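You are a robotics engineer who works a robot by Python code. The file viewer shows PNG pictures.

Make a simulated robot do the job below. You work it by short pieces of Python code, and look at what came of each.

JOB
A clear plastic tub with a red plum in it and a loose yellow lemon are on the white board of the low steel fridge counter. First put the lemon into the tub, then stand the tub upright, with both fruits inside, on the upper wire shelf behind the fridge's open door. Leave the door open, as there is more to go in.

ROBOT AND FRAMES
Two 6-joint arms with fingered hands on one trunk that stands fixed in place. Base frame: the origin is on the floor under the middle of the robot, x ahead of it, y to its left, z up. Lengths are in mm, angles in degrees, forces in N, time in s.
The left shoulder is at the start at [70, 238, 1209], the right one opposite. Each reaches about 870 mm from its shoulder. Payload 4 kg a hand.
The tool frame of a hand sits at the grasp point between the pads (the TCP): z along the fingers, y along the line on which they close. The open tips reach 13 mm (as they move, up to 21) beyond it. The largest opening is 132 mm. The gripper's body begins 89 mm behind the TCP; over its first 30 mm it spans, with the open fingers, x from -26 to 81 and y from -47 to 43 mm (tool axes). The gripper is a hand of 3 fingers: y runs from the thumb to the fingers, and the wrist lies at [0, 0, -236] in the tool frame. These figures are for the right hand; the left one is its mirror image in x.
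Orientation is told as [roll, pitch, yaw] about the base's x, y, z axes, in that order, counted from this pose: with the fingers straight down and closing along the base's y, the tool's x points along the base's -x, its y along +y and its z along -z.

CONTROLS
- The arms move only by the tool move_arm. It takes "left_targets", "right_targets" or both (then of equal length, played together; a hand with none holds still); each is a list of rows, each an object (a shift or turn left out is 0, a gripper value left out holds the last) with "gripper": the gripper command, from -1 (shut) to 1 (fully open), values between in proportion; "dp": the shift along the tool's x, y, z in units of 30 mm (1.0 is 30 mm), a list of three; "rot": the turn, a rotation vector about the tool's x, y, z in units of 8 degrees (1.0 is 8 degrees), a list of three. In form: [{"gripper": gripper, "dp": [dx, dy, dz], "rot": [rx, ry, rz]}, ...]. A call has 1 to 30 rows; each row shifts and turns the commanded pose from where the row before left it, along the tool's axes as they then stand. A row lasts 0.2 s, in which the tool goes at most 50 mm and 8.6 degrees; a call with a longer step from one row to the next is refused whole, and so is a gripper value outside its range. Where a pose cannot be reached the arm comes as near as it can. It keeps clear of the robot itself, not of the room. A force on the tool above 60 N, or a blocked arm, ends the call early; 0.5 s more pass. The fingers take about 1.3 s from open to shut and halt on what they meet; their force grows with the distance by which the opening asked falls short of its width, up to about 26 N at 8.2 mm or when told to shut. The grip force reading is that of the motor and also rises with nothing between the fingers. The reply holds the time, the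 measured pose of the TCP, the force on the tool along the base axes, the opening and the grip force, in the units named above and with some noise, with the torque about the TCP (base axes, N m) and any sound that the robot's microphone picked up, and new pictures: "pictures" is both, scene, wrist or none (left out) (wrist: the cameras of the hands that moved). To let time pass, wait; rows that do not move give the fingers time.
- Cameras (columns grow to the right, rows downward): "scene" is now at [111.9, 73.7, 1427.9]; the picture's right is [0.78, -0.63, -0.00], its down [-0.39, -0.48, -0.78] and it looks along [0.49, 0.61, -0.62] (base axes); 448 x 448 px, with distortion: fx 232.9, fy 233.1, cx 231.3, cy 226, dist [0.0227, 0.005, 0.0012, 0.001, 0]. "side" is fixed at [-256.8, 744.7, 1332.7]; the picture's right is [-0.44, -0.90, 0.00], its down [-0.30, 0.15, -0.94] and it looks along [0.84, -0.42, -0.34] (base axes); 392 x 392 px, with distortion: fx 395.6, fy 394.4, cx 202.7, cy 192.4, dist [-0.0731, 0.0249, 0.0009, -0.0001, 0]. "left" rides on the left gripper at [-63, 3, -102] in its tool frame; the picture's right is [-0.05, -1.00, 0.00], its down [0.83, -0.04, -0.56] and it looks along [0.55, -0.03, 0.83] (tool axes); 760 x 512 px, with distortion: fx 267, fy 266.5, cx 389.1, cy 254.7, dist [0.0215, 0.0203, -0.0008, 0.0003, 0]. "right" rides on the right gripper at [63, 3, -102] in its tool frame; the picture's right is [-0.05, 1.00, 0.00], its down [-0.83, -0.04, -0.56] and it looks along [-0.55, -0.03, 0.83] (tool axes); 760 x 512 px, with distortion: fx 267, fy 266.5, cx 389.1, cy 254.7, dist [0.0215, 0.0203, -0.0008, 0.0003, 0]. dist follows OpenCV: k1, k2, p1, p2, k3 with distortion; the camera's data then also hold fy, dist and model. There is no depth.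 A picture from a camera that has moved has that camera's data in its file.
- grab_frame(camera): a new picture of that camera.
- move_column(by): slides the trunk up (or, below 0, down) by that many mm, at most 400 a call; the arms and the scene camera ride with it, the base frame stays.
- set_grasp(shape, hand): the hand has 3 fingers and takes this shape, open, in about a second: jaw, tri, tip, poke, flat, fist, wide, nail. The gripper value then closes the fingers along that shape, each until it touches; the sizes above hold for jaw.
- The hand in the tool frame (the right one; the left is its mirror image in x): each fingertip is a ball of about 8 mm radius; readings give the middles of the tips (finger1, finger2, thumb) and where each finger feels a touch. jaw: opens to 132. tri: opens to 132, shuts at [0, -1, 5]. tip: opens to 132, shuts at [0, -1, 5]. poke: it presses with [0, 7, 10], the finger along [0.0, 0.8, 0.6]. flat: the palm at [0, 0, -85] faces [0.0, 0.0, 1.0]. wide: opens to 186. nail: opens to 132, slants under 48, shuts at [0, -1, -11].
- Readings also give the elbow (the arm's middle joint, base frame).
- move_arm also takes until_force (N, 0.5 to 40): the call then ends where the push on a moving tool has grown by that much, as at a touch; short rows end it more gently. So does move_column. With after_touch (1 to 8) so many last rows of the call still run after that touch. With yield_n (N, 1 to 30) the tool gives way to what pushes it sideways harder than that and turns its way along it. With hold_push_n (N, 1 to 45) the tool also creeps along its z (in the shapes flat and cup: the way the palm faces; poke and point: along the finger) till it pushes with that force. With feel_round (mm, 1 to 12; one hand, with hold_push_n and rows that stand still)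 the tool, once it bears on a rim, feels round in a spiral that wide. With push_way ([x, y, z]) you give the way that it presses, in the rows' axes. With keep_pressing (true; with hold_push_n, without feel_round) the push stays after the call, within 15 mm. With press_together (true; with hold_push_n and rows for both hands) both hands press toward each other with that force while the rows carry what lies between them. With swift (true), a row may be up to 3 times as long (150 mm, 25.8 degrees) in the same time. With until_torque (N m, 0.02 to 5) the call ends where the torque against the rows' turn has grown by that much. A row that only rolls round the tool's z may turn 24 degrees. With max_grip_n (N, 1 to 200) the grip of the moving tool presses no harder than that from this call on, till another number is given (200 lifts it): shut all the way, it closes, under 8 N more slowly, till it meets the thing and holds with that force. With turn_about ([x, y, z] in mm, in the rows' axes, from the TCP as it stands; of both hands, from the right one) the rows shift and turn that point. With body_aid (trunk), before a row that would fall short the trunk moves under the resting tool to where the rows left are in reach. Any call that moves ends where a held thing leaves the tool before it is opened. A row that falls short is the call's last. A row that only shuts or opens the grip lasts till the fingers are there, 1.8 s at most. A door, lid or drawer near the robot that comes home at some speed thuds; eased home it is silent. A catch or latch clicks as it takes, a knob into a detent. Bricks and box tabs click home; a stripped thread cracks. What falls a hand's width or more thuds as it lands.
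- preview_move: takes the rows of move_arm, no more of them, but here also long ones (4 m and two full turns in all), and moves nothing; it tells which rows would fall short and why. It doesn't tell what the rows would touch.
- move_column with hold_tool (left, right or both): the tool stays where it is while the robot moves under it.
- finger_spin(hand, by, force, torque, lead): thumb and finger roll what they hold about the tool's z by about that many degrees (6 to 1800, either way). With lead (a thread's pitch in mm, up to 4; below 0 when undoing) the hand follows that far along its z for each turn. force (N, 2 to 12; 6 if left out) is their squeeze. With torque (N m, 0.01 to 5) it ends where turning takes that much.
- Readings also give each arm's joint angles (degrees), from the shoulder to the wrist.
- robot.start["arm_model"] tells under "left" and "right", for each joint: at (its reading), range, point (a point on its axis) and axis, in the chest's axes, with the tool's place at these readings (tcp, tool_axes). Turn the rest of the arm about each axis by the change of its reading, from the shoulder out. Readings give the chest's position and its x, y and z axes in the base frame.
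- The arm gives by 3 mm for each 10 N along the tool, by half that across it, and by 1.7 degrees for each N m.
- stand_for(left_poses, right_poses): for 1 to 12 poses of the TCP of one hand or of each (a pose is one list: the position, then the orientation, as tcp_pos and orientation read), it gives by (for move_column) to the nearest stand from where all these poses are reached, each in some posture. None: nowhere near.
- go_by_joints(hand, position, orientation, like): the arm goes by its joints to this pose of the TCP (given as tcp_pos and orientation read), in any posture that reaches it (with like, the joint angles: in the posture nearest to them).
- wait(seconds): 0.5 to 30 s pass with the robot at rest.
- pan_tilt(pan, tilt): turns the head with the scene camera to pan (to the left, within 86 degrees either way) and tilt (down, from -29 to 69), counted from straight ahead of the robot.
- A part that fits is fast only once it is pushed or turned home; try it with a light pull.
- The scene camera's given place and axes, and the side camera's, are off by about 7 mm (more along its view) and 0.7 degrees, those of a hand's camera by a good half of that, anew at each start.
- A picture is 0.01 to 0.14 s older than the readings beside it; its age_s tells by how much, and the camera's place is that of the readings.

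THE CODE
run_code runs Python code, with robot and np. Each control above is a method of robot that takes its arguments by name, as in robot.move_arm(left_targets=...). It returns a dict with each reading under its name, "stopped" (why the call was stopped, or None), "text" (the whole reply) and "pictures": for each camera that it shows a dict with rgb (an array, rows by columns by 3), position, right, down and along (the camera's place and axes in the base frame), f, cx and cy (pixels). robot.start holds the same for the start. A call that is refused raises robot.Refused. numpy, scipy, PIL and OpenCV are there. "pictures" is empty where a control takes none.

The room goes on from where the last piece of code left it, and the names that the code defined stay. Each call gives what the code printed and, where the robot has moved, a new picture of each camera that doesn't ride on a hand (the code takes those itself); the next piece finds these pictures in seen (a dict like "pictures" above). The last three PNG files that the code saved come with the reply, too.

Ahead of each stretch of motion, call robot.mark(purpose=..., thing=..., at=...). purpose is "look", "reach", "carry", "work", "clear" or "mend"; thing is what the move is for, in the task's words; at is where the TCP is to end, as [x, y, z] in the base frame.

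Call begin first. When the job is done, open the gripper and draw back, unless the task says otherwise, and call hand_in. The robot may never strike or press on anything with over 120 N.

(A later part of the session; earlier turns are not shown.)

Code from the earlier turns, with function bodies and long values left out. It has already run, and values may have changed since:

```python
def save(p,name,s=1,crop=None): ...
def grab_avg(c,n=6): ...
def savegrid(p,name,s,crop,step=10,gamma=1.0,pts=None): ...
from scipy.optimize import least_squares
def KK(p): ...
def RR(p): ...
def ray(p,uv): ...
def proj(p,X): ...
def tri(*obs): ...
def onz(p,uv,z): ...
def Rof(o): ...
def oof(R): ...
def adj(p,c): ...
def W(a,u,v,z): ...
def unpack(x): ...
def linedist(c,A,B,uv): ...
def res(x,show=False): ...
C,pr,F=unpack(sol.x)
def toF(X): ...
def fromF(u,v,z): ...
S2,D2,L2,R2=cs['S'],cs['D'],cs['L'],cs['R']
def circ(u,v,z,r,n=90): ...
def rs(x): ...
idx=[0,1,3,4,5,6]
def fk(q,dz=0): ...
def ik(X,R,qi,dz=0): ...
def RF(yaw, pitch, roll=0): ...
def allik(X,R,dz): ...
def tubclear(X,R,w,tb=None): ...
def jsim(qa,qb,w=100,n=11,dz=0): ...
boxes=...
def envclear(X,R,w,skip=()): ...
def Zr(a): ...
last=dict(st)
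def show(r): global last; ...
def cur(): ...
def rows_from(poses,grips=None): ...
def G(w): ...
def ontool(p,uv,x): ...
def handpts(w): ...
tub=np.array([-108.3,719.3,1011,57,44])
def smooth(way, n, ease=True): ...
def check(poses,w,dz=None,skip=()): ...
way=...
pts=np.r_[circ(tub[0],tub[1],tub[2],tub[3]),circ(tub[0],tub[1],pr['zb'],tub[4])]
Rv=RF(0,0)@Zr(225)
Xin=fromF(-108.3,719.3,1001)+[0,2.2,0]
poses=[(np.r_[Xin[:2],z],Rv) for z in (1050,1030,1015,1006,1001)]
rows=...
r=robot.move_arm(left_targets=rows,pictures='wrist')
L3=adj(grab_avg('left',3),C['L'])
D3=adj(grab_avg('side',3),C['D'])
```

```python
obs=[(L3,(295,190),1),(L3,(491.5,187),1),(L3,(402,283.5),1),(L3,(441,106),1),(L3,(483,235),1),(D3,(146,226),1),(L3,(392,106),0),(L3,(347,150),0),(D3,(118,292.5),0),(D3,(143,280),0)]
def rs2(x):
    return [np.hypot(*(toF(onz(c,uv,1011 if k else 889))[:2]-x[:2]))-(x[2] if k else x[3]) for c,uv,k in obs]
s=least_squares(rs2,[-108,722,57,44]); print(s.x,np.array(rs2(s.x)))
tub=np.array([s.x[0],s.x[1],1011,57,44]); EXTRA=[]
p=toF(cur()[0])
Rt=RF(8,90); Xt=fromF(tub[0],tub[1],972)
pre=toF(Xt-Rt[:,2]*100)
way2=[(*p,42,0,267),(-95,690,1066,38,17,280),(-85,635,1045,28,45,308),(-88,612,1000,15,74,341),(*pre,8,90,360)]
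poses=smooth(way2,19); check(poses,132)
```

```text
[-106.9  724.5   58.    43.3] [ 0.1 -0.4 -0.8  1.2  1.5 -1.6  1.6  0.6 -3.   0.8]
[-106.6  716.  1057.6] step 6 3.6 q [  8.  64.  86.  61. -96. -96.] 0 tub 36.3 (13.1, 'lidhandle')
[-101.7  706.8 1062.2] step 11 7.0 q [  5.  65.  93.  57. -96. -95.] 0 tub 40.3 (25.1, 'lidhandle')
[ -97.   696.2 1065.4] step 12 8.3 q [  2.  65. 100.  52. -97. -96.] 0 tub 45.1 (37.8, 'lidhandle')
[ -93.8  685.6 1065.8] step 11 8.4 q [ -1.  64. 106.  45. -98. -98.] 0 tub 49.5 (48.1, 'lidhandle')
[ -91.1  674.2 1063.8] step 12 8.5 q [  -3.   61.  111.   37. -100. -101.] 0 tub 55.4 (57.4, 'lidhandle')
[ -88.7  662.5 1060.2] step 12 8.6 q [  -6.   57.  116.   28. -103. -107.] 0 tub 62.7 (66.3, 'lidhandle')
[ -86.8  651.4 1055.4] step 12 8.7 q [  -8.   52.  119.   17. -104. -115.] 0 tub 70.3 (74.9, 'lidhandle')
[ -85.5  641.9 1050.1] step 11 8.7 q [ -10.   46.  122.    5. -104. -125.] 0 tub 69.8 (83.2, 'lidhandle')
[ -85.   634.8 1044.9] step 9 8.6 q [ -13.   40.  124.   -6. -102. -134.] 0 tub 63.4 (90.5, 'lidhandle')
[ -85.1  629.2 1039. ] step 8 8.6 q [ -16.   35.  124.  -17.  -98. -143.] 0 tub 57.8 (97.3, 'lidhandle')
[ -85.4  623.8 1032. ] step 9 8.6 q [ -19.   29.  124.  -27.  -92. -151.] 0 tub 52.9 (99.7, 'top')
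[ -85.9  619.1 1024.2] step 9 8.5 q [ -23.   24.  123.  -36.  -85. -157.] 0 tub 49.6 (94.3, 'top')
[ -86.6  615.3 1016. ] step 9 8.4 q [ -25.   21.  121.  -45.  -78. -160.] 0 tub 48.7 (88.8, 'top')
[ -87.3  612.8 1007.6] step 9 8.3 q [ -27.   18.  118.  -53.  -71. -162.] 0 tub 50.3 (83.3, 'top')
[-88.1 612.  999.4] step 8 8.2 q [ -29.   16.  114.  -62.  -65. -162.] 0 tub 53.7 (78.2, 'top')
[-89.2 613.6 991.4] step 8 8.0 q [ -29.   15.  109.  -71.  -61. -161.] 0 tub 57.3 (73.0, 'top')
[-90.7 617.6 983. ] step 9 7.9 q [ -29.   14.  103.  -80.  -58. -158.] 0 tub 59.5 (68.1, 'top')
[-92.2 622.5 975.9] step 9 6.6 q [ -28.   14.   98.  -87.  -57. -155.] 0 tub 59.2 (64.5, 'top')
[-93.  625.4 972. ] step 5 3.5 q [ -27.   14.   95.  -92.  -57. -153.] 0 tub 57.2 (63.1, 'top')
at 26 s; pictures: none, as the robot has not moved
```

```python
Xt=fromF(tub[0],tub[1],971)+Rt[:,2]*1
pre=toF(Xt-Rt[:,2]*88)
way2=[(*p,42,0,267),(-95,690,1066,38,17,280),(-85,635,1045,28,45,308),(-88,614,1000,15,74,341),(*pre,8,90,360)]
poses=smooth(way2,21)
Xp_=poses[-1][0]
poses+=[(Xp_+(Xt-Xp_)*t,Rt) for t in (.2,.45,.7,.9,1)]
rows=rows_from(poses,[None]*4+[1]*22)
print(max(np.linalg.norm(r_['rot'])*8 for r_ in rows),[round(tubclear(X,R,132)[0]) for X,R in poses],[envclear(X,R,132) for X,R in poses[-3:]])
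pv=robot.preview_move(left_targets=rows); print(pv['text'])
if 'every row is in reach' in pv['text']:
    robot.mark(purpose='reach',thing='tub',at=[float(a) for a in Xt])
    r=robot.move_arm(left_targets=rows,pictures='wrist'); show(r); print(toF(Xt),oof(Rt))
    L3=adj(grab_avg('left',3),C['L']); D3=adj(grab_avg('side',3),C['D'])
    pts=np.r_[circ(tub[0],tub[1],tub[2],tub[3]),circ(tub[0],tub[1],pr['zb'],tub[4])]
    savegrid(L3,'a.png',1.6,(0,0,760,512),step=40,pts=proj(L3,pts))
    savegrid(D3,'b.png',5,(50,150,260,330),pts=proj(D3,pts))
```

```text
7.797361048825834 [36, 40, 44, 48, 53, 59, 66, 72, 69, 63, 58, 53, 50, 48, 48, 50, 53, 55, 54, 51, 47, 35, 22, 14, 7, 3] [(53.7, 'top'), (40.4, 'top'), (34.1, 'top')]
every row is in reach
left fingertips at the last pose, as now bent (base frame): [[412.0, 614.0, 985.0], [412.0, 614.0, 961.0], [471.0, 568.0, 973.0]]
stop None t 31.9 F-pos [-106.4  724.8  972.7] ori [-64.8, -89.8, 118.3] f [0.5, -0.5, -0.5] w 131.5 gf 0.1 q [-16.6, 24.2, 0.0, 83.3, -82.6, -53.9, -151.3] chest [3.9, 3.1, 1408.8]
solution.py:74: UserWarning: Gimbal lock detected. Setting third angle to zero since it is not possible to uniquely determine all angles.
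[-107.1  725.5  971. ] [ 52.9 -90.    0. ]
at 32 s; pictures: scene, side, a.png, b.png
```

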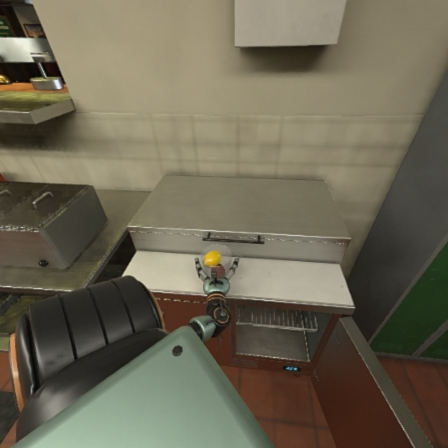

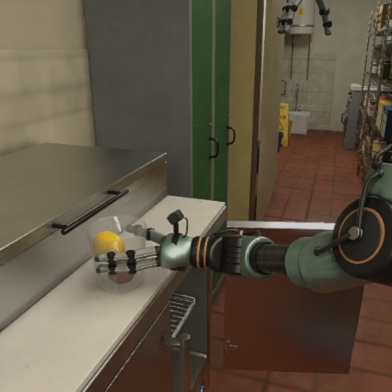

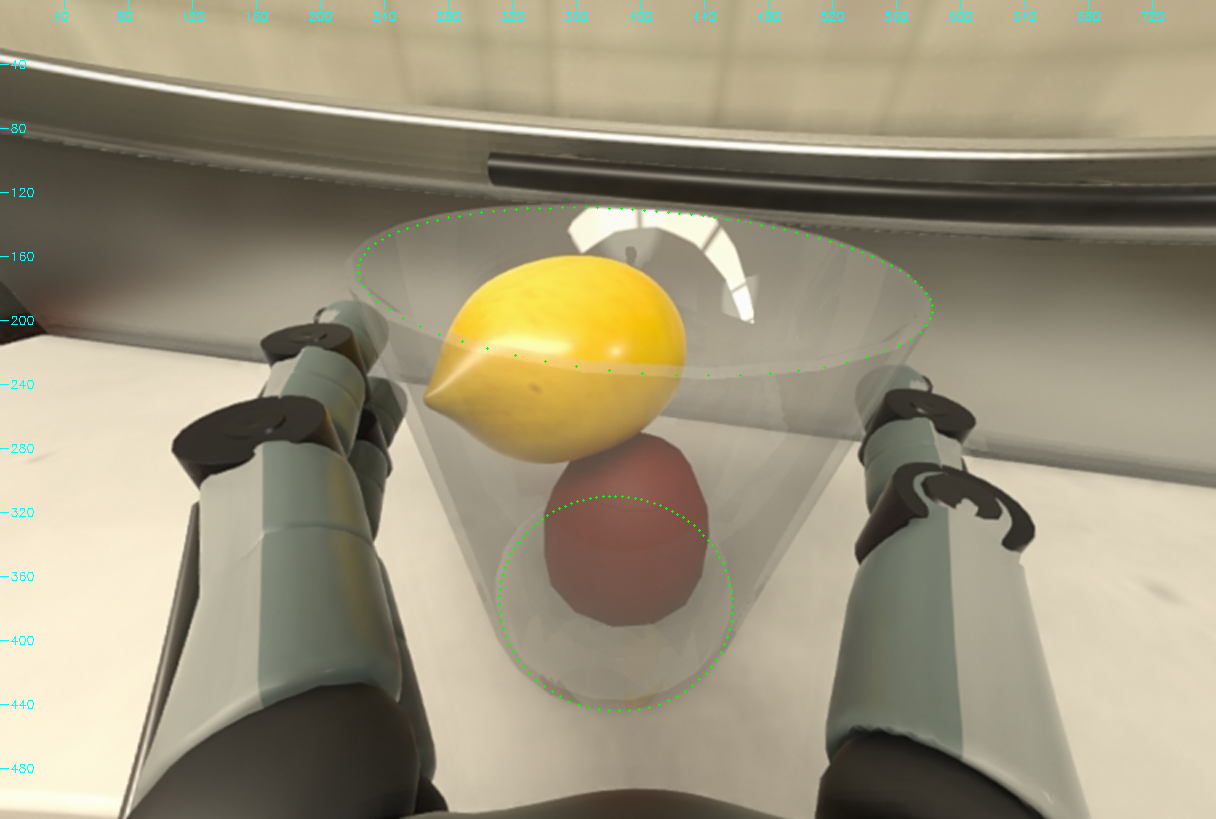

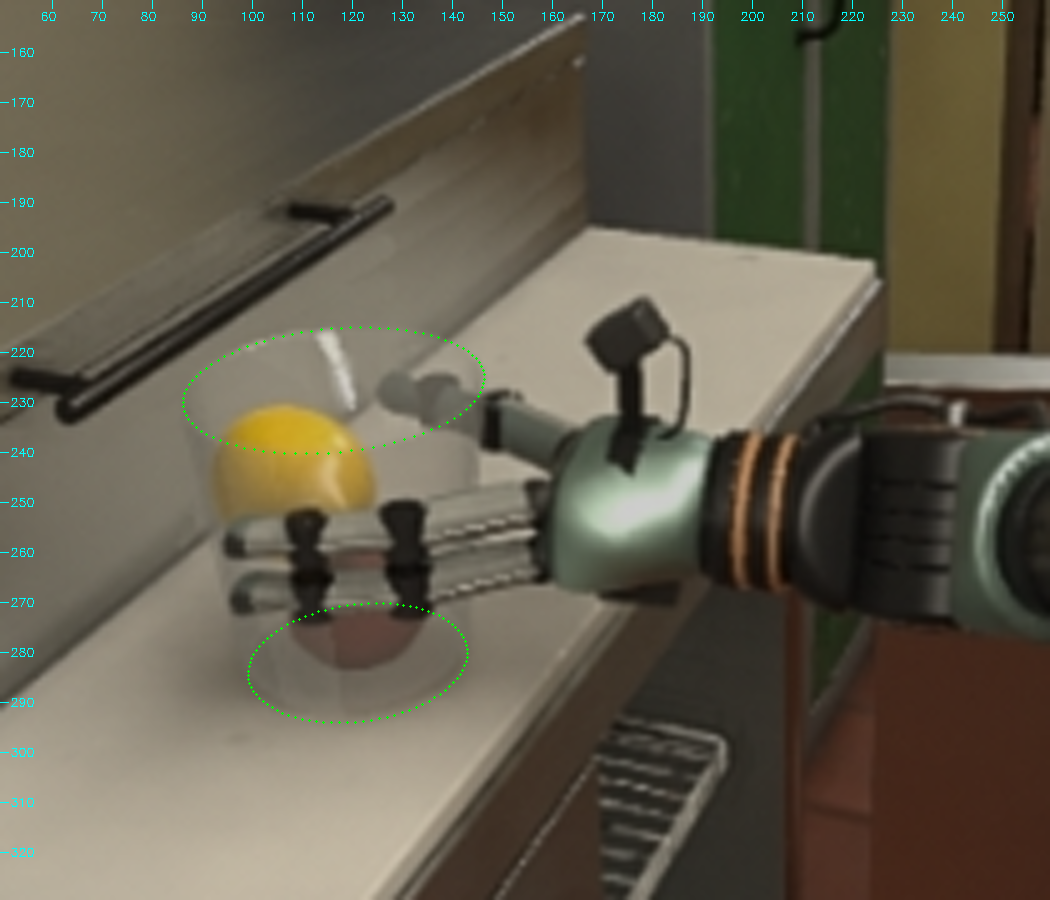

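```python
r=robot.move_arm(left_targets=[{'gripper':-1},{},{}],max_grip_n=16,pictures='wrist'); show(r); print(r['left_fingertips'],r.get('left_touch'),r.get('left_mean force'))
L4=adj(grab_avg('left',3),C['L']); D3=adj(grab_avg('side',3),C['D'])
savegrid(L4,'a.png',1.6,(0,0,760,512),step=40,pts=proj(L4,pts))
savegrid(D3,'b.png',5,(50,150,260,330),pts=proj(D3,pts))
Xgrip,Rgrip=cur()
```

```text
stop None t 34.1 F-pos [-106.3  725.9  971.8] ori [-62.6, -89.8, 115.9] f [0.0, -0.4, -0.3] w 100.4 gf 15.7 q [-16.5, 24.2, 0.0, 83.4, -82.5, -53.9, -151.4] chest [4.1, 2.9, 1408.8]
[[-11.5, 59.1, 6.0], [12.0, 56.1, 5.6], [0.4, -57.5, 4.9]] [[-12.0, 53.0, 6.7], [10.6, 50.9, 6.2], [-1.4, -51.9, -6.6]] [0.0, -0.1, -0.08]
at 34 s; pictures: scene, side, a.png, b.png
```

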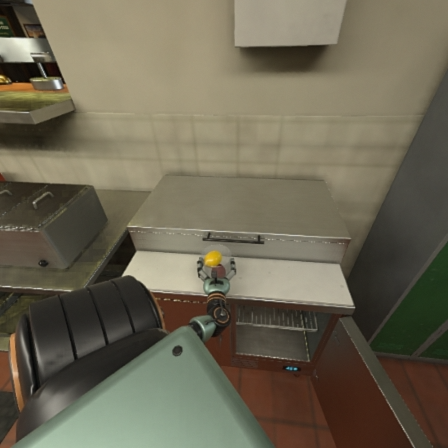

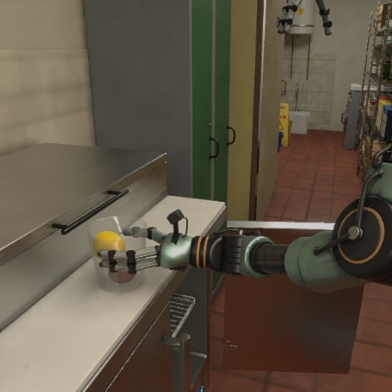

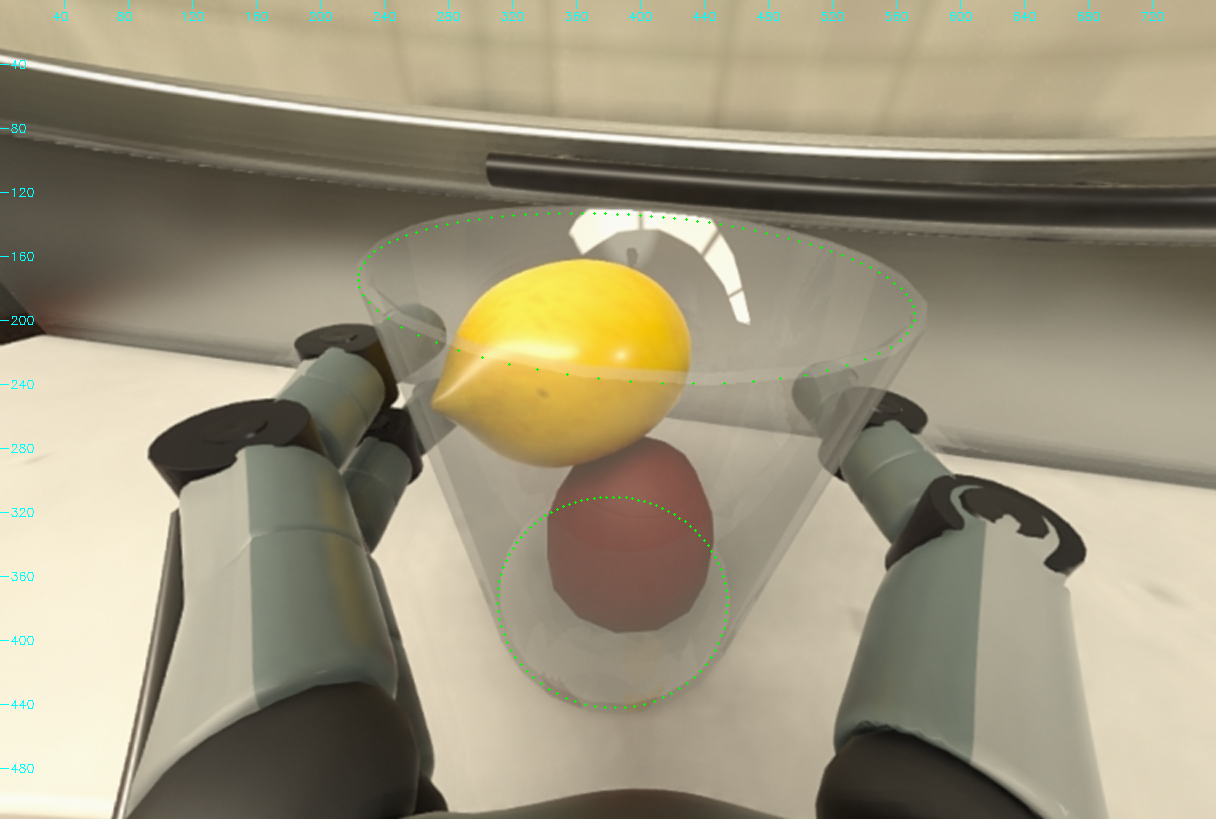

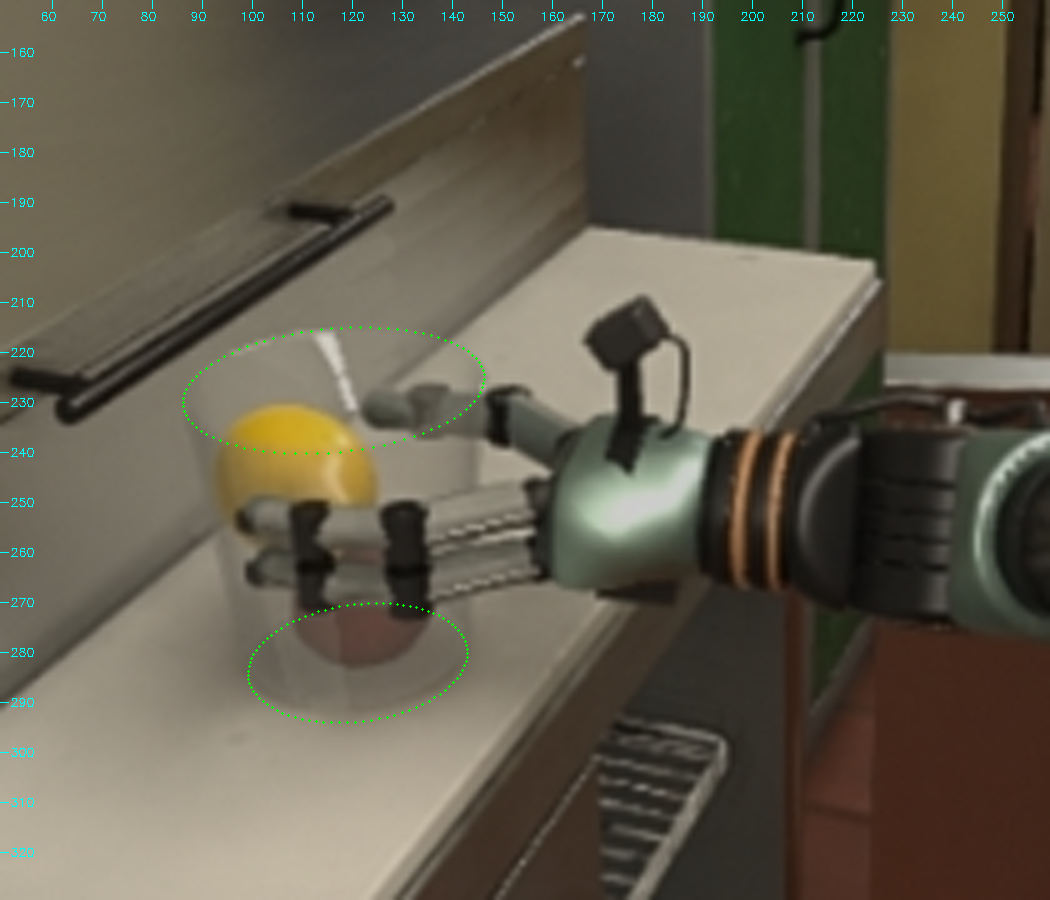

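```python
import warnings; warnings.filterwarnings('ignore')
def tubenv(X,zoff=84):
    p=toF(X); t=np.linspace(0,2*np.pi,36); Q=np.concatenate([np.c_[p[0]+rr*np.cos(t),p[1]+rr*np.sin(t),np.full(36,p[2]-zoff+h)] for h,rr in ((0,45),(40,49),(80,54),(123,58))])
    return min((round(float(np.linalg.norm(np.maximum(0,np.maximum(np.array(lo)-Q,Q-np.array(hi))),axis=1).min()),1),k) for k,(lo,hi) in boxes.items())
p=toF(cur()[0])
way3=[(*p,8,90,360),(p[0]+2,p[1]-8,997,8,90,360),(-65,650,1012,6,90,360),(20,570,1014,1,90,360),(105,545,1014,-5,90,360)]
poses=smooth(way3,14)
q=np.array(last['left_joint angles'])
for row,(X,R) in zip(rows_from(poses),poses):
    q,e=ik(X,R,q,199); print(toF(X),round(np.linalg.norm(row['dp'])*30),q[idx].round(),round(e),envclear(X,R,100),tubenv(X))
for X,R in smooth([(105,545,664,-5,90,360),(120,680,664,-5,90,360),(135,820,655,-5,90,360),(135,820,637,-5,90,360)],8):
    q,e=ik(X,R,q,-151); print(toF(X),q[idx].round(),round(e),envclear(X,R,100),tubenv(X))
rows=rows_from(poses); print(robot.preview_move(left_targets=rows)['text'])
```

```text
[-105.8  723.3  985.1] 14 [ -17.   25.   86.  -80.  -54. -154.] 0 (42.4, 'lidhandle') (3.8, 'lidhandle')
[-103.1  714.6  999.3] 17 [ -20.   26.   91.  -78.  -55. -157.] 0 (48.9, 'lidhandle') (12.4, 'lidhandle')
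[ -93.5  695.  1006.1] 23 [ -22.   24.   95.  -79.  -56. -159.] 0 (69.0, 'lidhandle') (32.1, 'top')
[ -78.7  670.  1010.3] 29 [ -24.   20.   99.  -81.  -56. -161.] 0 (94.6, 'top') (36.3, 'top')
[ -63.3  647.8 1012.1] 27 [ -25.   16.  101.  -85.  -55. -163.] 0 (98.4, 'top') (38.1, 'top')
[ -47.6  628.1 1012.8] 25 [ -26.   12.  103.  -89.  -54. -163.] 0 (101.8, 'top') (38.8, 'top')
[ -30.2  608.7 1013.4] 26 [ -27.    7.  104.  -93.  -52. -164.] 0 (105.7, 'top') (39.4, 'top')
[ -11.4  591.  1013.8] 26 [ -27.    3.  105.  -98.  -50. -164.] 0 (110.9, 'top') (39.8, 'top')
[   8.2  576.4 1014. ] 24 [ -27.   -2.  105. -103.  -47. -163.] 0 (116.4, 'top') (42.2, 'top')
[  28.6  566.1 1014. ] 23 [ -27.   -6.  104. -108.  -45. -163.] 0 (120.7, 'top') (46.6, 'top')
[  50.3  557.5 1014. ] 23 [ -26.   -9.  104. -112.  -43. -162.] 0 (124.4, 'top') (51.6, 'top')
[  73.3  550.4 1014. ] 24 [ -25.  -12.  102. -116.  -41. -160.] 0 (127.3, 'top') (56.3, 'top')
[  93.9  546.3 1014. ] 21 [ -24.  -15.  101. -120.  -40. -160.] 0 (128.8, 'top') (59.3, 'top')
[ 105.  545. 1014.] 11 [ -23.  -16.  100. -121.  -39. -159.] 0 (129.1, 'top') (60.2, 'top')
[107.3 565.  664. ] [ -20.  -13.   99. -116.  -39. -162.] 0 (110.7, 'leftdoor') (114.6, 'shelf')
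[111.5 602.8 664. ] [ -15.   -8.   95. -109.  -40. -166.] 0 (98.4, 'leftdoor') (78.1, 'shelf')
[116.4 647.2 664. ] [  -9.   -3.   91. -102.  -40. -168.] 0 (85.5, 'jambL') (38.3, 'shelf')
[121.3 692.4 664. ] [  -2.    2.   84.  -98.  -40. -168.] 0 (77.4, 'jambL') (24.0, 'shelf')
[127.5 749.3 662.9] [   6.    6.   74.  -96.  -39. -165.] 0 (63.2, 'ceil') (22.9, 'shelf')
[132.9 800.6 660. ] [  15.    9.   61.  -99.  -37. -158.] 0 (55.0, 'ceil') (20.0, 'shelf')
[135.  819.9 655.3] [  19.   10.   54. -103.  -37. -153.] 0 (45.2, 'shelf') (15.3, 'shelf')
[135. 820. 637.] [  21.   10.   47. -109.  -38. -145.] 0 (29.7, 'shelf') (0.0, 'shelf')
left hand would fall short: row 12, 13, 14 (row 12: the arm would meet the robot's body; short by 24.0 mm and 2.0 degrees; the last pose is in reach with the trunk moved by -700.0 mm; with body_aid the robot looks for a place from which the rows are in reach)
left fingertips at the last pose, as now bent (base frame): [[425.0, 359.0, 1027.0], [427.0, 357.0, 1003.0], [499.0, 269.0, 1015.0]]
at 34 s; pictures: scene, side
```

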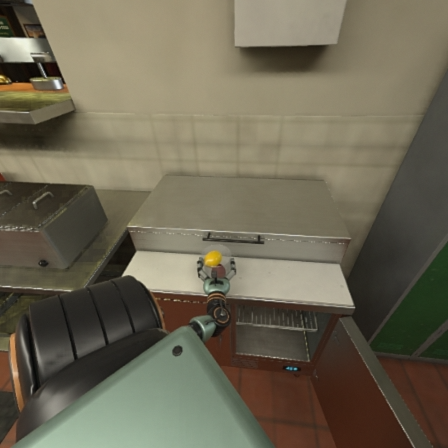

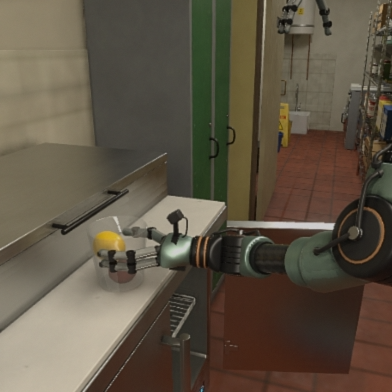

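```python
way3=[(*p,8,90,360),(p[0]+3,p[1]-14,993,8,90,360),(-70,650,1002,4,90,360),(0,575,1002,-4,90,360),(70,548,1002,-11,90,360)]
poses=smooth(way3,13)
q=np.array(last['left_joint angles'])
for row,(X,R) in zip(rows_from(poses),poses):
    q,e=ik(X,R,q,199); print(toF(X),round(np.linalg.norm(row['dp'])*30),q[idx].round(),round(e),envclear(X,R,100),tubenv(X))
for X,R in smooth([(70,548,667,-11,90,360),(110,680,665,-9,90,360),(140,820,655,-7,90,360),(140,820,637,-7,90,360)],8):
    q,e=ik(X,R,q,-136); print(toF(X),q[idx].round(),round(e),envclear(X,R,100),tubenv(X))
print([ (z,envclear(fromF(70,548,z),RF(-11,90),100),tubenv(fromF(70,548,z))) for z in (900,800,700)])
rows=rows_from(poses); print(robot.preview_move(left_targets=rows)['text'])
```

```text
[-105.4  720.1  983.7] 13 [ -18.   25.   86.  -81.  -54. -154.] 0 (45.9, 'lidhandle') (6.9, 'lidhandle')
[-101.6  706.6  994.8] 18 [ -20.   25.   91.  -79.  -56. -156.] 0 (57.2, 'lidhandle') (20.5, 'lidhandle')
[-91.7 685.3 999.3] 24 [ -23.   23.   95.  -81.  -56. -158.] 0 (79.3, 'lidhandle') (25.3, 'top')
[ -78.2  662.4 1001.6] 27 [ -25.   20.   98.  -84.  -55. -159.] 0 (86.5, 'top') (27.6, 'top')
[ -64.6  642.2 1002. ] 24 [ -27.   17.  100.  -88.  -53. -159.] 0 (88.6, 'top') (28.0, 'top')
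[ -50.1  622.8 1002. ] 24 [ -28.   13.  102.  -91.  -51. -159.] 0 (91.5, 'top') (28.0, 'top')
[ -34.4  604.2 1002. ] 24 [ -29.   10.  103.  -96.  -49. -158.] 0 (94.7, 'top') (28.0, 'top')
[ -17.5  587.7 1002. ] 24 [ -30.    6.  104. -100.  -47. -158.] 0 (99.3, 'top') (28.1, 'top')
[   0.4  574.8 1002. ] 22 [ -30.    3.  104. -105.  -44. -157.] 0 (103.8, 'top') (31.9, 'top')
[  19.7  564.5 1002. ] 22 [ -30.   -0.  104. -109.  -41. -156.] 0 (107.8, 'top') (37.9, 'top')
[  40.7  555.9 1002. ] 23 [ -30.   -3.  104. -113.  -39. -154.] 0 (111.3, 'top') (44.2, 'top')
[  59.6  550.2 1002. ] 20 [ -29.   -6.  103. -117.  -37. -153.] 0 (113.4, 'top') (48.7, 'top')
[  70.  548. 1002.] 11 [ -28.   -7.  103. -119.  -35. -153.] 0 (114.2, 'top') (50.5, 'top')
[ 76.6 567.4 666.9] [ -25.   -5.  101. -115.  -36. -156.] 0 (82.2, 'leftdoor') (88.2, 'leftdoor')
[ 88.5 604.1 666.6] [ -19.   -2.   97. -108.  -36. -160.] 0 (74.5, 'leftdoor') (77.6, 'shelf')
[101.4 647.6 665.8] [ -12.    2.   91. -103.  -37. -162.] 0 (70.3, 'jambL') (39.1, 'shelf')
[113.  692.2 664.7] [  -4.    5.   84. -100.  -37. -162.] 0 (67.9, 'jambL') (24.7, 'shelf')
[125.5 748.9 663.3] [   5.    8.   72. -100.  -36. -159.] 0 (62.7, 'ceil') (23.3, 'shelf')
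[136.1 800.3 660.3] [  16.   10.   58. -104.  -36. -151.] 0 (54.7, 'ceil') (20.3, 'shelf')
[140.  819.9 655.4] [  21.   10.   49. -109.  -36. -145.] 0 (45.1, 'shelf') (15.4, 'shelf')
[140. 820. 637.] [  23.   10.   41. -116.  -38. -137.] 0 (29.4, 'shelf') (0.0, 'shelf')
[(900, (62.5, 'top'), (33.6, 'top')), (800, (63.7, 'top'), (29.1, 'top')), (700, (85.9, 'dhandle'), (90.8, 'top'))]
every row is in reach
left fingertips at the last pose, as now bent (base frame): [[408.0, 389.0, 1015.0], [410.0, 387.0, 991.0], [472.0, 292.0, 1003.0]]
at 34 s; pictures: scene, side
```

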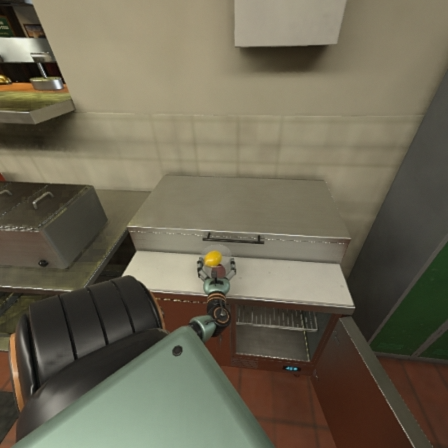

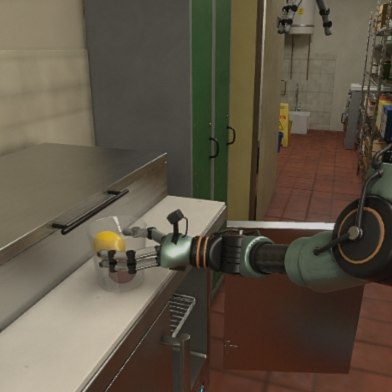

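```python
robot.mark(purpose='carry',thing='tub',at=[float(a) for a in fromF(140,820,637)])
r=robot.move_arm(left_targets=rows,pictures='wrist'); show(r); print(r['left_fingertips'],r.get('left_touch'),r['left_torque'])
L5=adj(grab_avg('left',3),C['L']); D3=adj(grab_avg('side',3),C['D'])
ptsT=(pts-Xgrip)@Rgrip
X,R=cur(); pn=X+ptsT@R.T
edge=np.array([fromF(u,635,878) for u in range(-200,380,10)])
savegrid(L5,'a.png',1.6,(0,0,760,512),step=40,pts=proj(L5,np.r_[pn,edge]))
savegrid(D3,'b.png',4,(130,130,392,392),pts=proj(D3,pn))
```

```text
stop None t 37.2 F-pos [  69.   546.5 1004.9] ori [102.4, -90.0, -68.8] f [0.5, 0.6, -3.0] w 99.8 gf 16.2 q [-29.4, -6.9, 0.0, 104.2, -119.4, -35.2, -152.5] chest [2.5, 0.8, 1409.6]
[[-11.5, 59.1, 6.0], [12.0, 56.1, 5.6], [0.0, -56.3, 5.2]] [[-11.3, 53.3, 6.1], [11.0, 51.1, 5.8], [-0.5, -50.4, -7.4]] [-0.03, -0.03, -0.01]
at 37 s; pictures: scene, side, a.png, b.png
```

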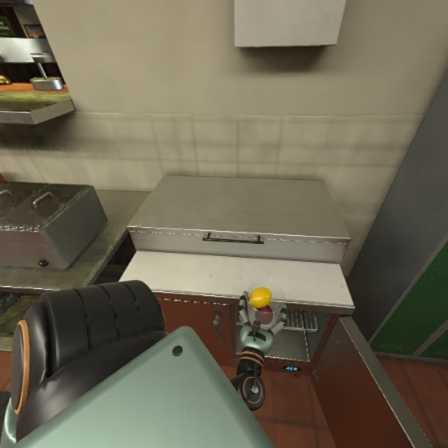

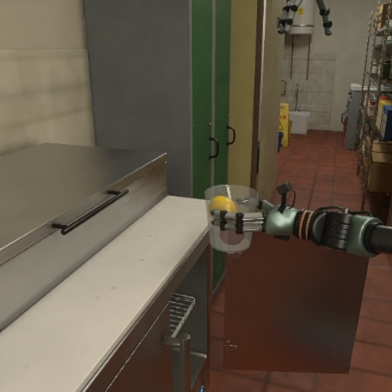

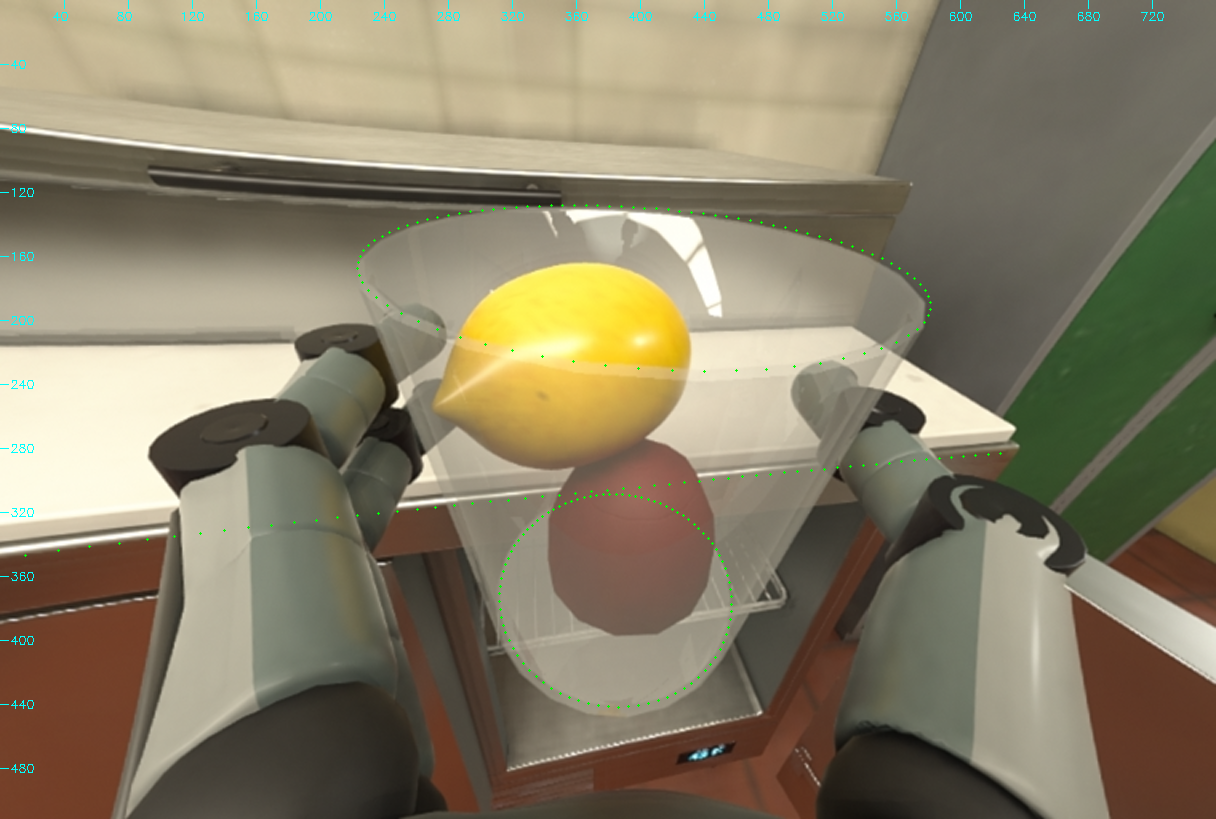

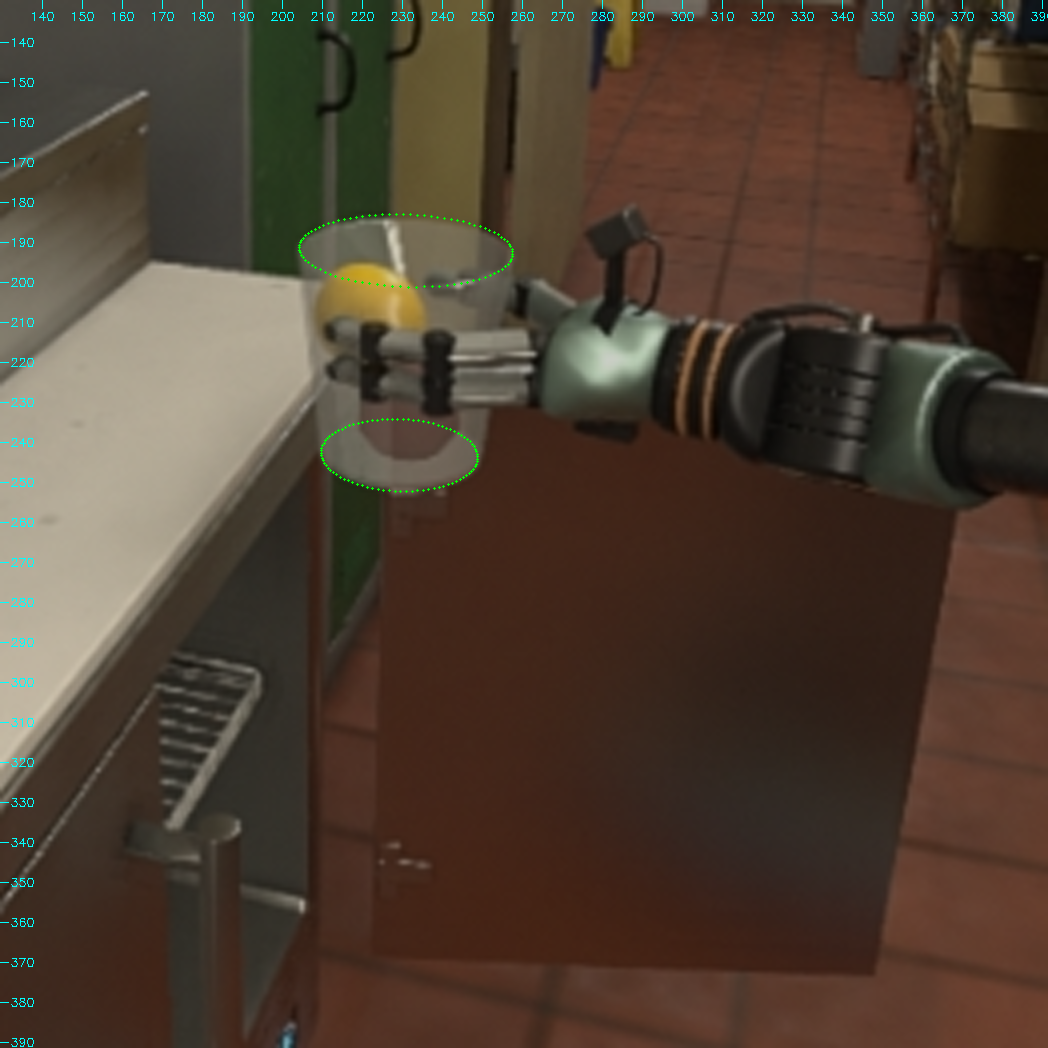

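```python
r=robot.move_column(by=-335); show(r); print(r['right_tcp_pos'],r['left_fingertips'])
L6=adj(grab_avg('left',4),C['L']); D6=adj(grab_avg('side',4),C['D']); S6=adj(grab_avg('scene',4),C['S'])
sh=np.array([fromF(u,pr['vS'],pr['zS']) for u in range(-40,340,10)]+[fromF(pr['uS'],v,pr['zS']) for v in range(726,1200,15)])
savegrid(L6,'a.png',1.7,(0,0,760,512),step=40,pts=proj(L6,sh),gamma=.7)
savegrid(S6,'b.png',5,(190,150,420,380),pts=proj(S6,sh),gamma=.7)
savegrid(D6,'c.png',4,(130,200,392,392),pts=proj(D6,sh[:38]))
```

```text
stop None t 41.4 F-pos [ 68.6 546.1 669.9] ori [115.8, -89.9, -82.1] f [-0.3, 0.3, -2.0] w 99.6 gf 16.1 q [-29.3, -6.7, 0.0, 103.7, -119.6, -35.4, -152.1] chest [1.3, 0.0, 1075.3]
[620.2, 5.6, 1053.2] [[-11.9, 58.2, 5.9], [12.0, 56.1, 5.6], [0.0, -56.3, 5.2]]
at 41 s; pictures: scene, side, a.png, b.png, c.png
```

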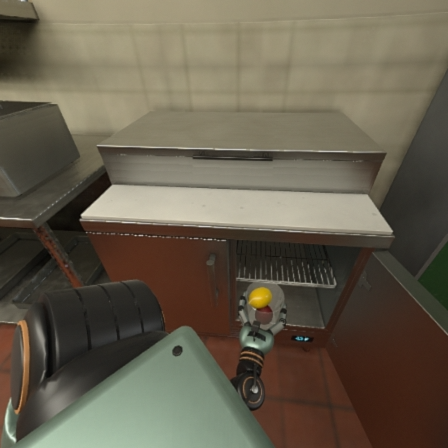

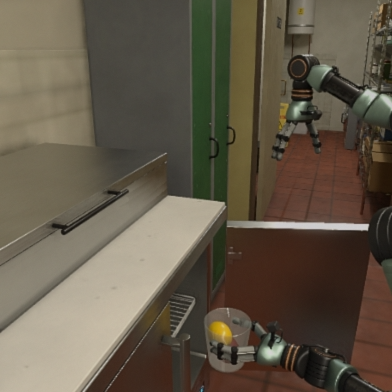

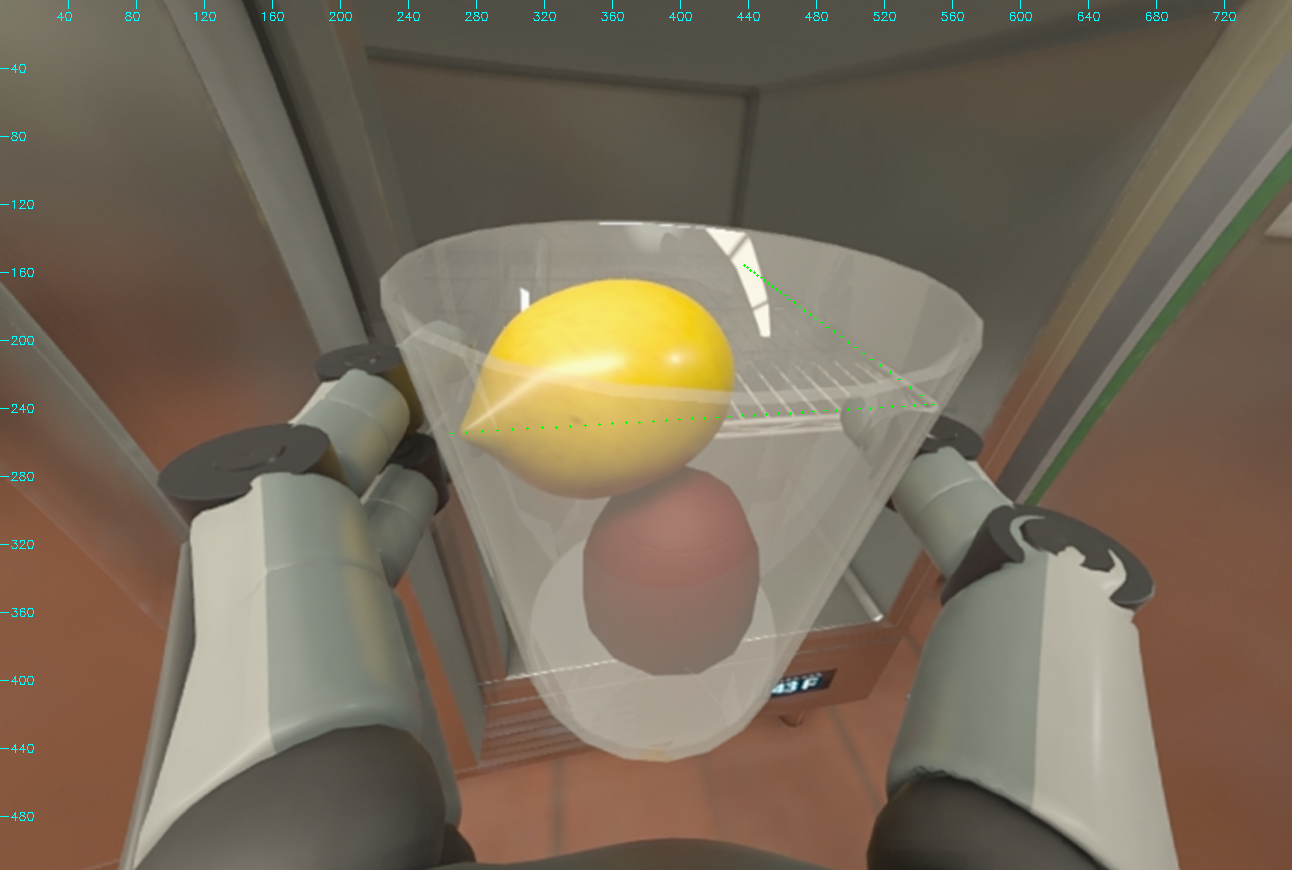

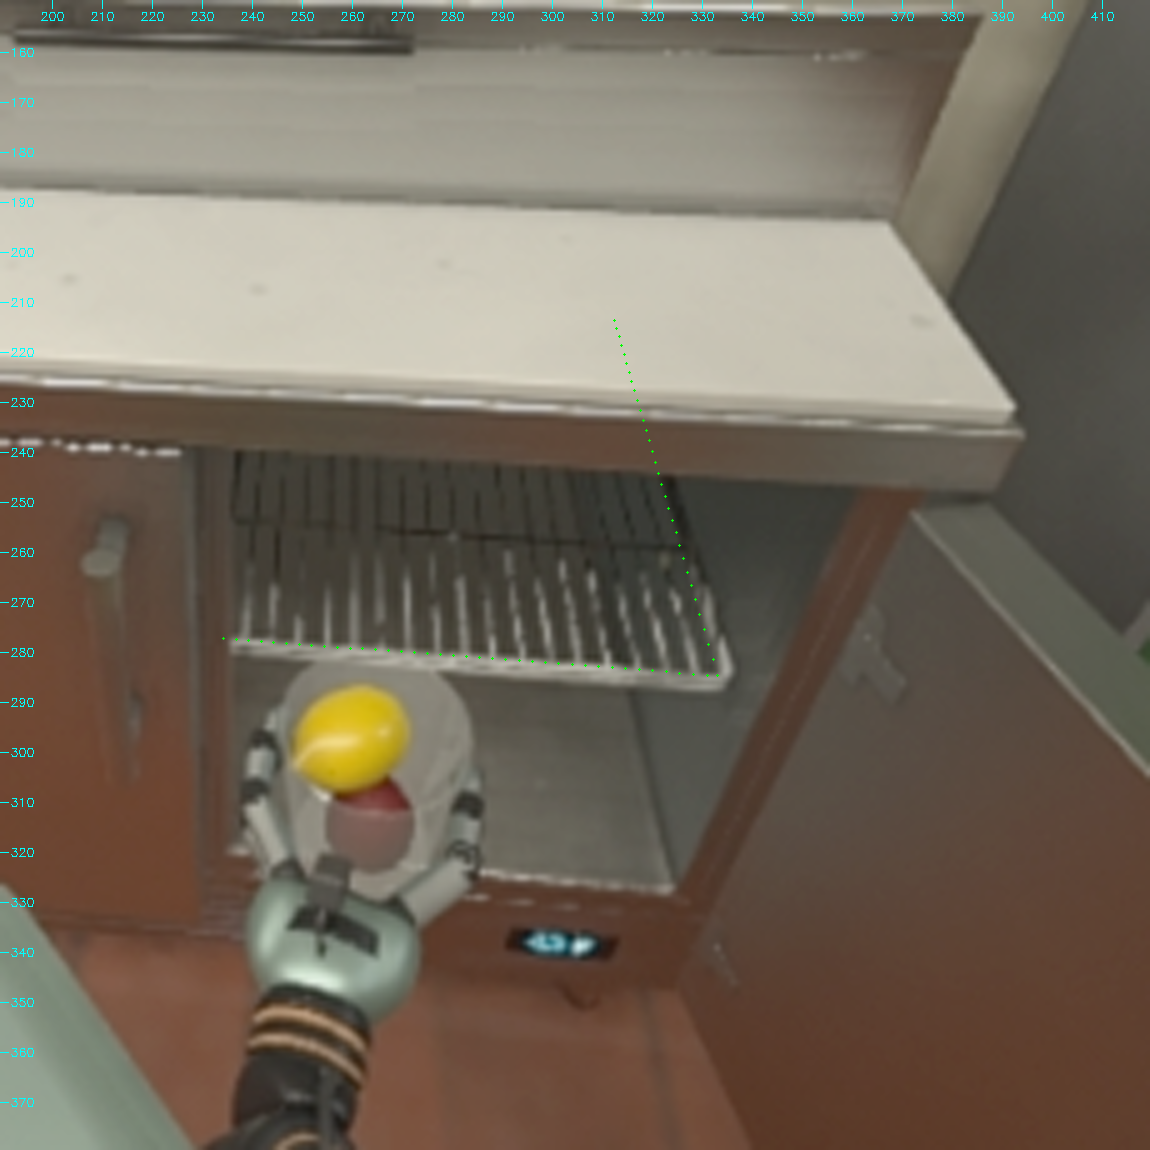

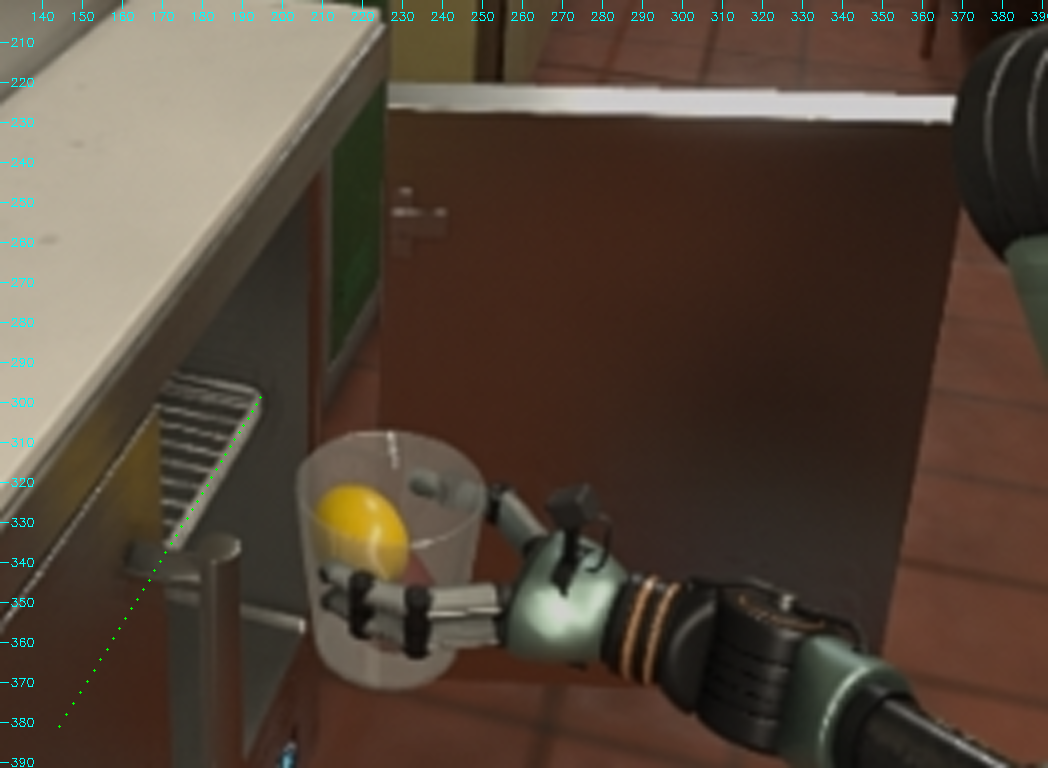

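```python
def onv(p,uv,v):
    o,d=ray(p,uv); o=toF(o); d=toF(d); return o+d*(v-o[1])/d[1]
def onu(p,uv,u):
    o,d=ray(p,uv); o=toF(o); d=toF(d); return o+d*(u-o[0])/d[0]
print('ceiling back corner',onu(L6,(442,53),350),'ceiling side',onu(L6,(600,28),350))
print('top row at opening plane',[onv(L6,(c,0),693) for c in (300,400,500)])
obs=[(L6,(450,247)),(L6,(490,243.5)),(S6,(250,279)),(S6,(320,284)),(S2,(236,297.8)),(D2,(172.5,335)),(R2,(648,14)),(R2,(520,134))]
s=least_squares(lambda x:[linedist(c,fromF(0,*x),fromF(300,*x),uv) for c,uv in obs],[726,553]); print(s.x,s.fun)
print('cross wire',toF(onz(S6,(280,256.5),550)))
Dg=adj(D3,np.zeros(6)); print('camera top',onu(D3,(287,181),50)[2]-1004.9,'box bottom',onu(D3,(283,240),45)[2]-1004.9)
p=toF(cur()[0])
way4=[(*p,-11,90,360),(108,680,666,-9,90,360),(132,780,659,-7.5,90,360),(140,818,652,-7,90,360)]
poses=smooth(way4,11); check(poses,100); print([tubenv(X,85) for X,R in poses])
rows=rows_from(poses); print(robot.preview_move(left_targets=rows+[{'dp':[.8,0,0]}])['text'])
```

```text
ceiling back corner [ 350.  1299.6  786. ] ceiling side [350.  796.9 781.7]
top row at opening plane [array([ 30.3, 693. , 767.7]), array([ 96.4, 693. , 773.7]), array([169.8, 693. , 778.6])]
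[731.3 544.7] [ 0.4 -0.5  0.3  0.   0.4  0.3  0.7 -1.2]
cross wire [147.8 859.4 550. ]
camera top 81.99099413667784 box bottom -45.953857817568064
[ 72.7 558.7 669.8] step 13 0.4 q [ -27.   -6.  102. -116.  -35. -155.] 0 tub 246.0 (84.9, 'leftdoor')
[ 80.2 582.6 669.4] step 25 0.4 q [ -23.   -3.  100. -112.  -36. -158.] 0 tub 239.3 (76.6, 'leftdoor')
[ 88.7 610.7 668.6] step 29 0.4 q [ -18.   -1.   96. -107.  -36. -160.] 0 tub 233.9 (71.8, 'leftdoor')
[ 96.8 638.9 667.7] step 29 0.4 q [ -13.    1.   92. -104.  -37. -161.] 0 tub 229.9 (69.9, 'jambL')
[104.6 667.2 666.5] step 29 0.4 q [  -9.    3.   88. -101.  -37. -162.] 0 tub 227.9 (65.0, 'jambL')
[112.  695.6 665.3] step 29 0.4 q [  -4.    5.   83. -100.  -37. -161.] 0 tub 228.4 (66.5, 'jambL')
[119.1 724.1 663.7] step 29 0.4 q [   1.    7.   77. -100.  -37. -160.] 0 tub 224.4 (70.3, 'jambL')
[125.8 752.7 661.6] step 29 0.4 q [   6.    8.   70. -101.  -36. -157.] 0 tub 222.9 (62.4, 'ceil')
[132.3 781.2 658.9] step 29 0.4 q [  12.    9.   62. -103.  -36. -153.] 0 tub 224.5 (56.7, 'ceil')
[137.4 805.3 654.7] step 25 0.3 q [  18.   10.   53. -108.  -36. -147.] 0 tub 229.0 (52.4, 'shelf')
[140. 818. 652.] step 13 0.2 q [  21.   10.   48. -111.  -37. -144.] 0 tub 232.4 (43.0, 'shelf')
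[(89.2, 'leftdoor'), (84.3, 'leftdoor'), (71.8, 'shelf'), (46.5, 'shelf'), (27.4, 'shelf'), (24.3, 'shelf'), (22.7, 'shelf'), (20.6, 'shelf'), (17.9, 'shelf'), (13.7, 'shelf'), (11.0, 'shelf')]
every row is in reach
left fingertips at the last pose, as now bent (base frame): [[647.0, 528.0, 639.0], [649.0, 527.0, 615.0], [717.0, 438.0, 627.0]]
at 41 s; pictures: scene, side
```

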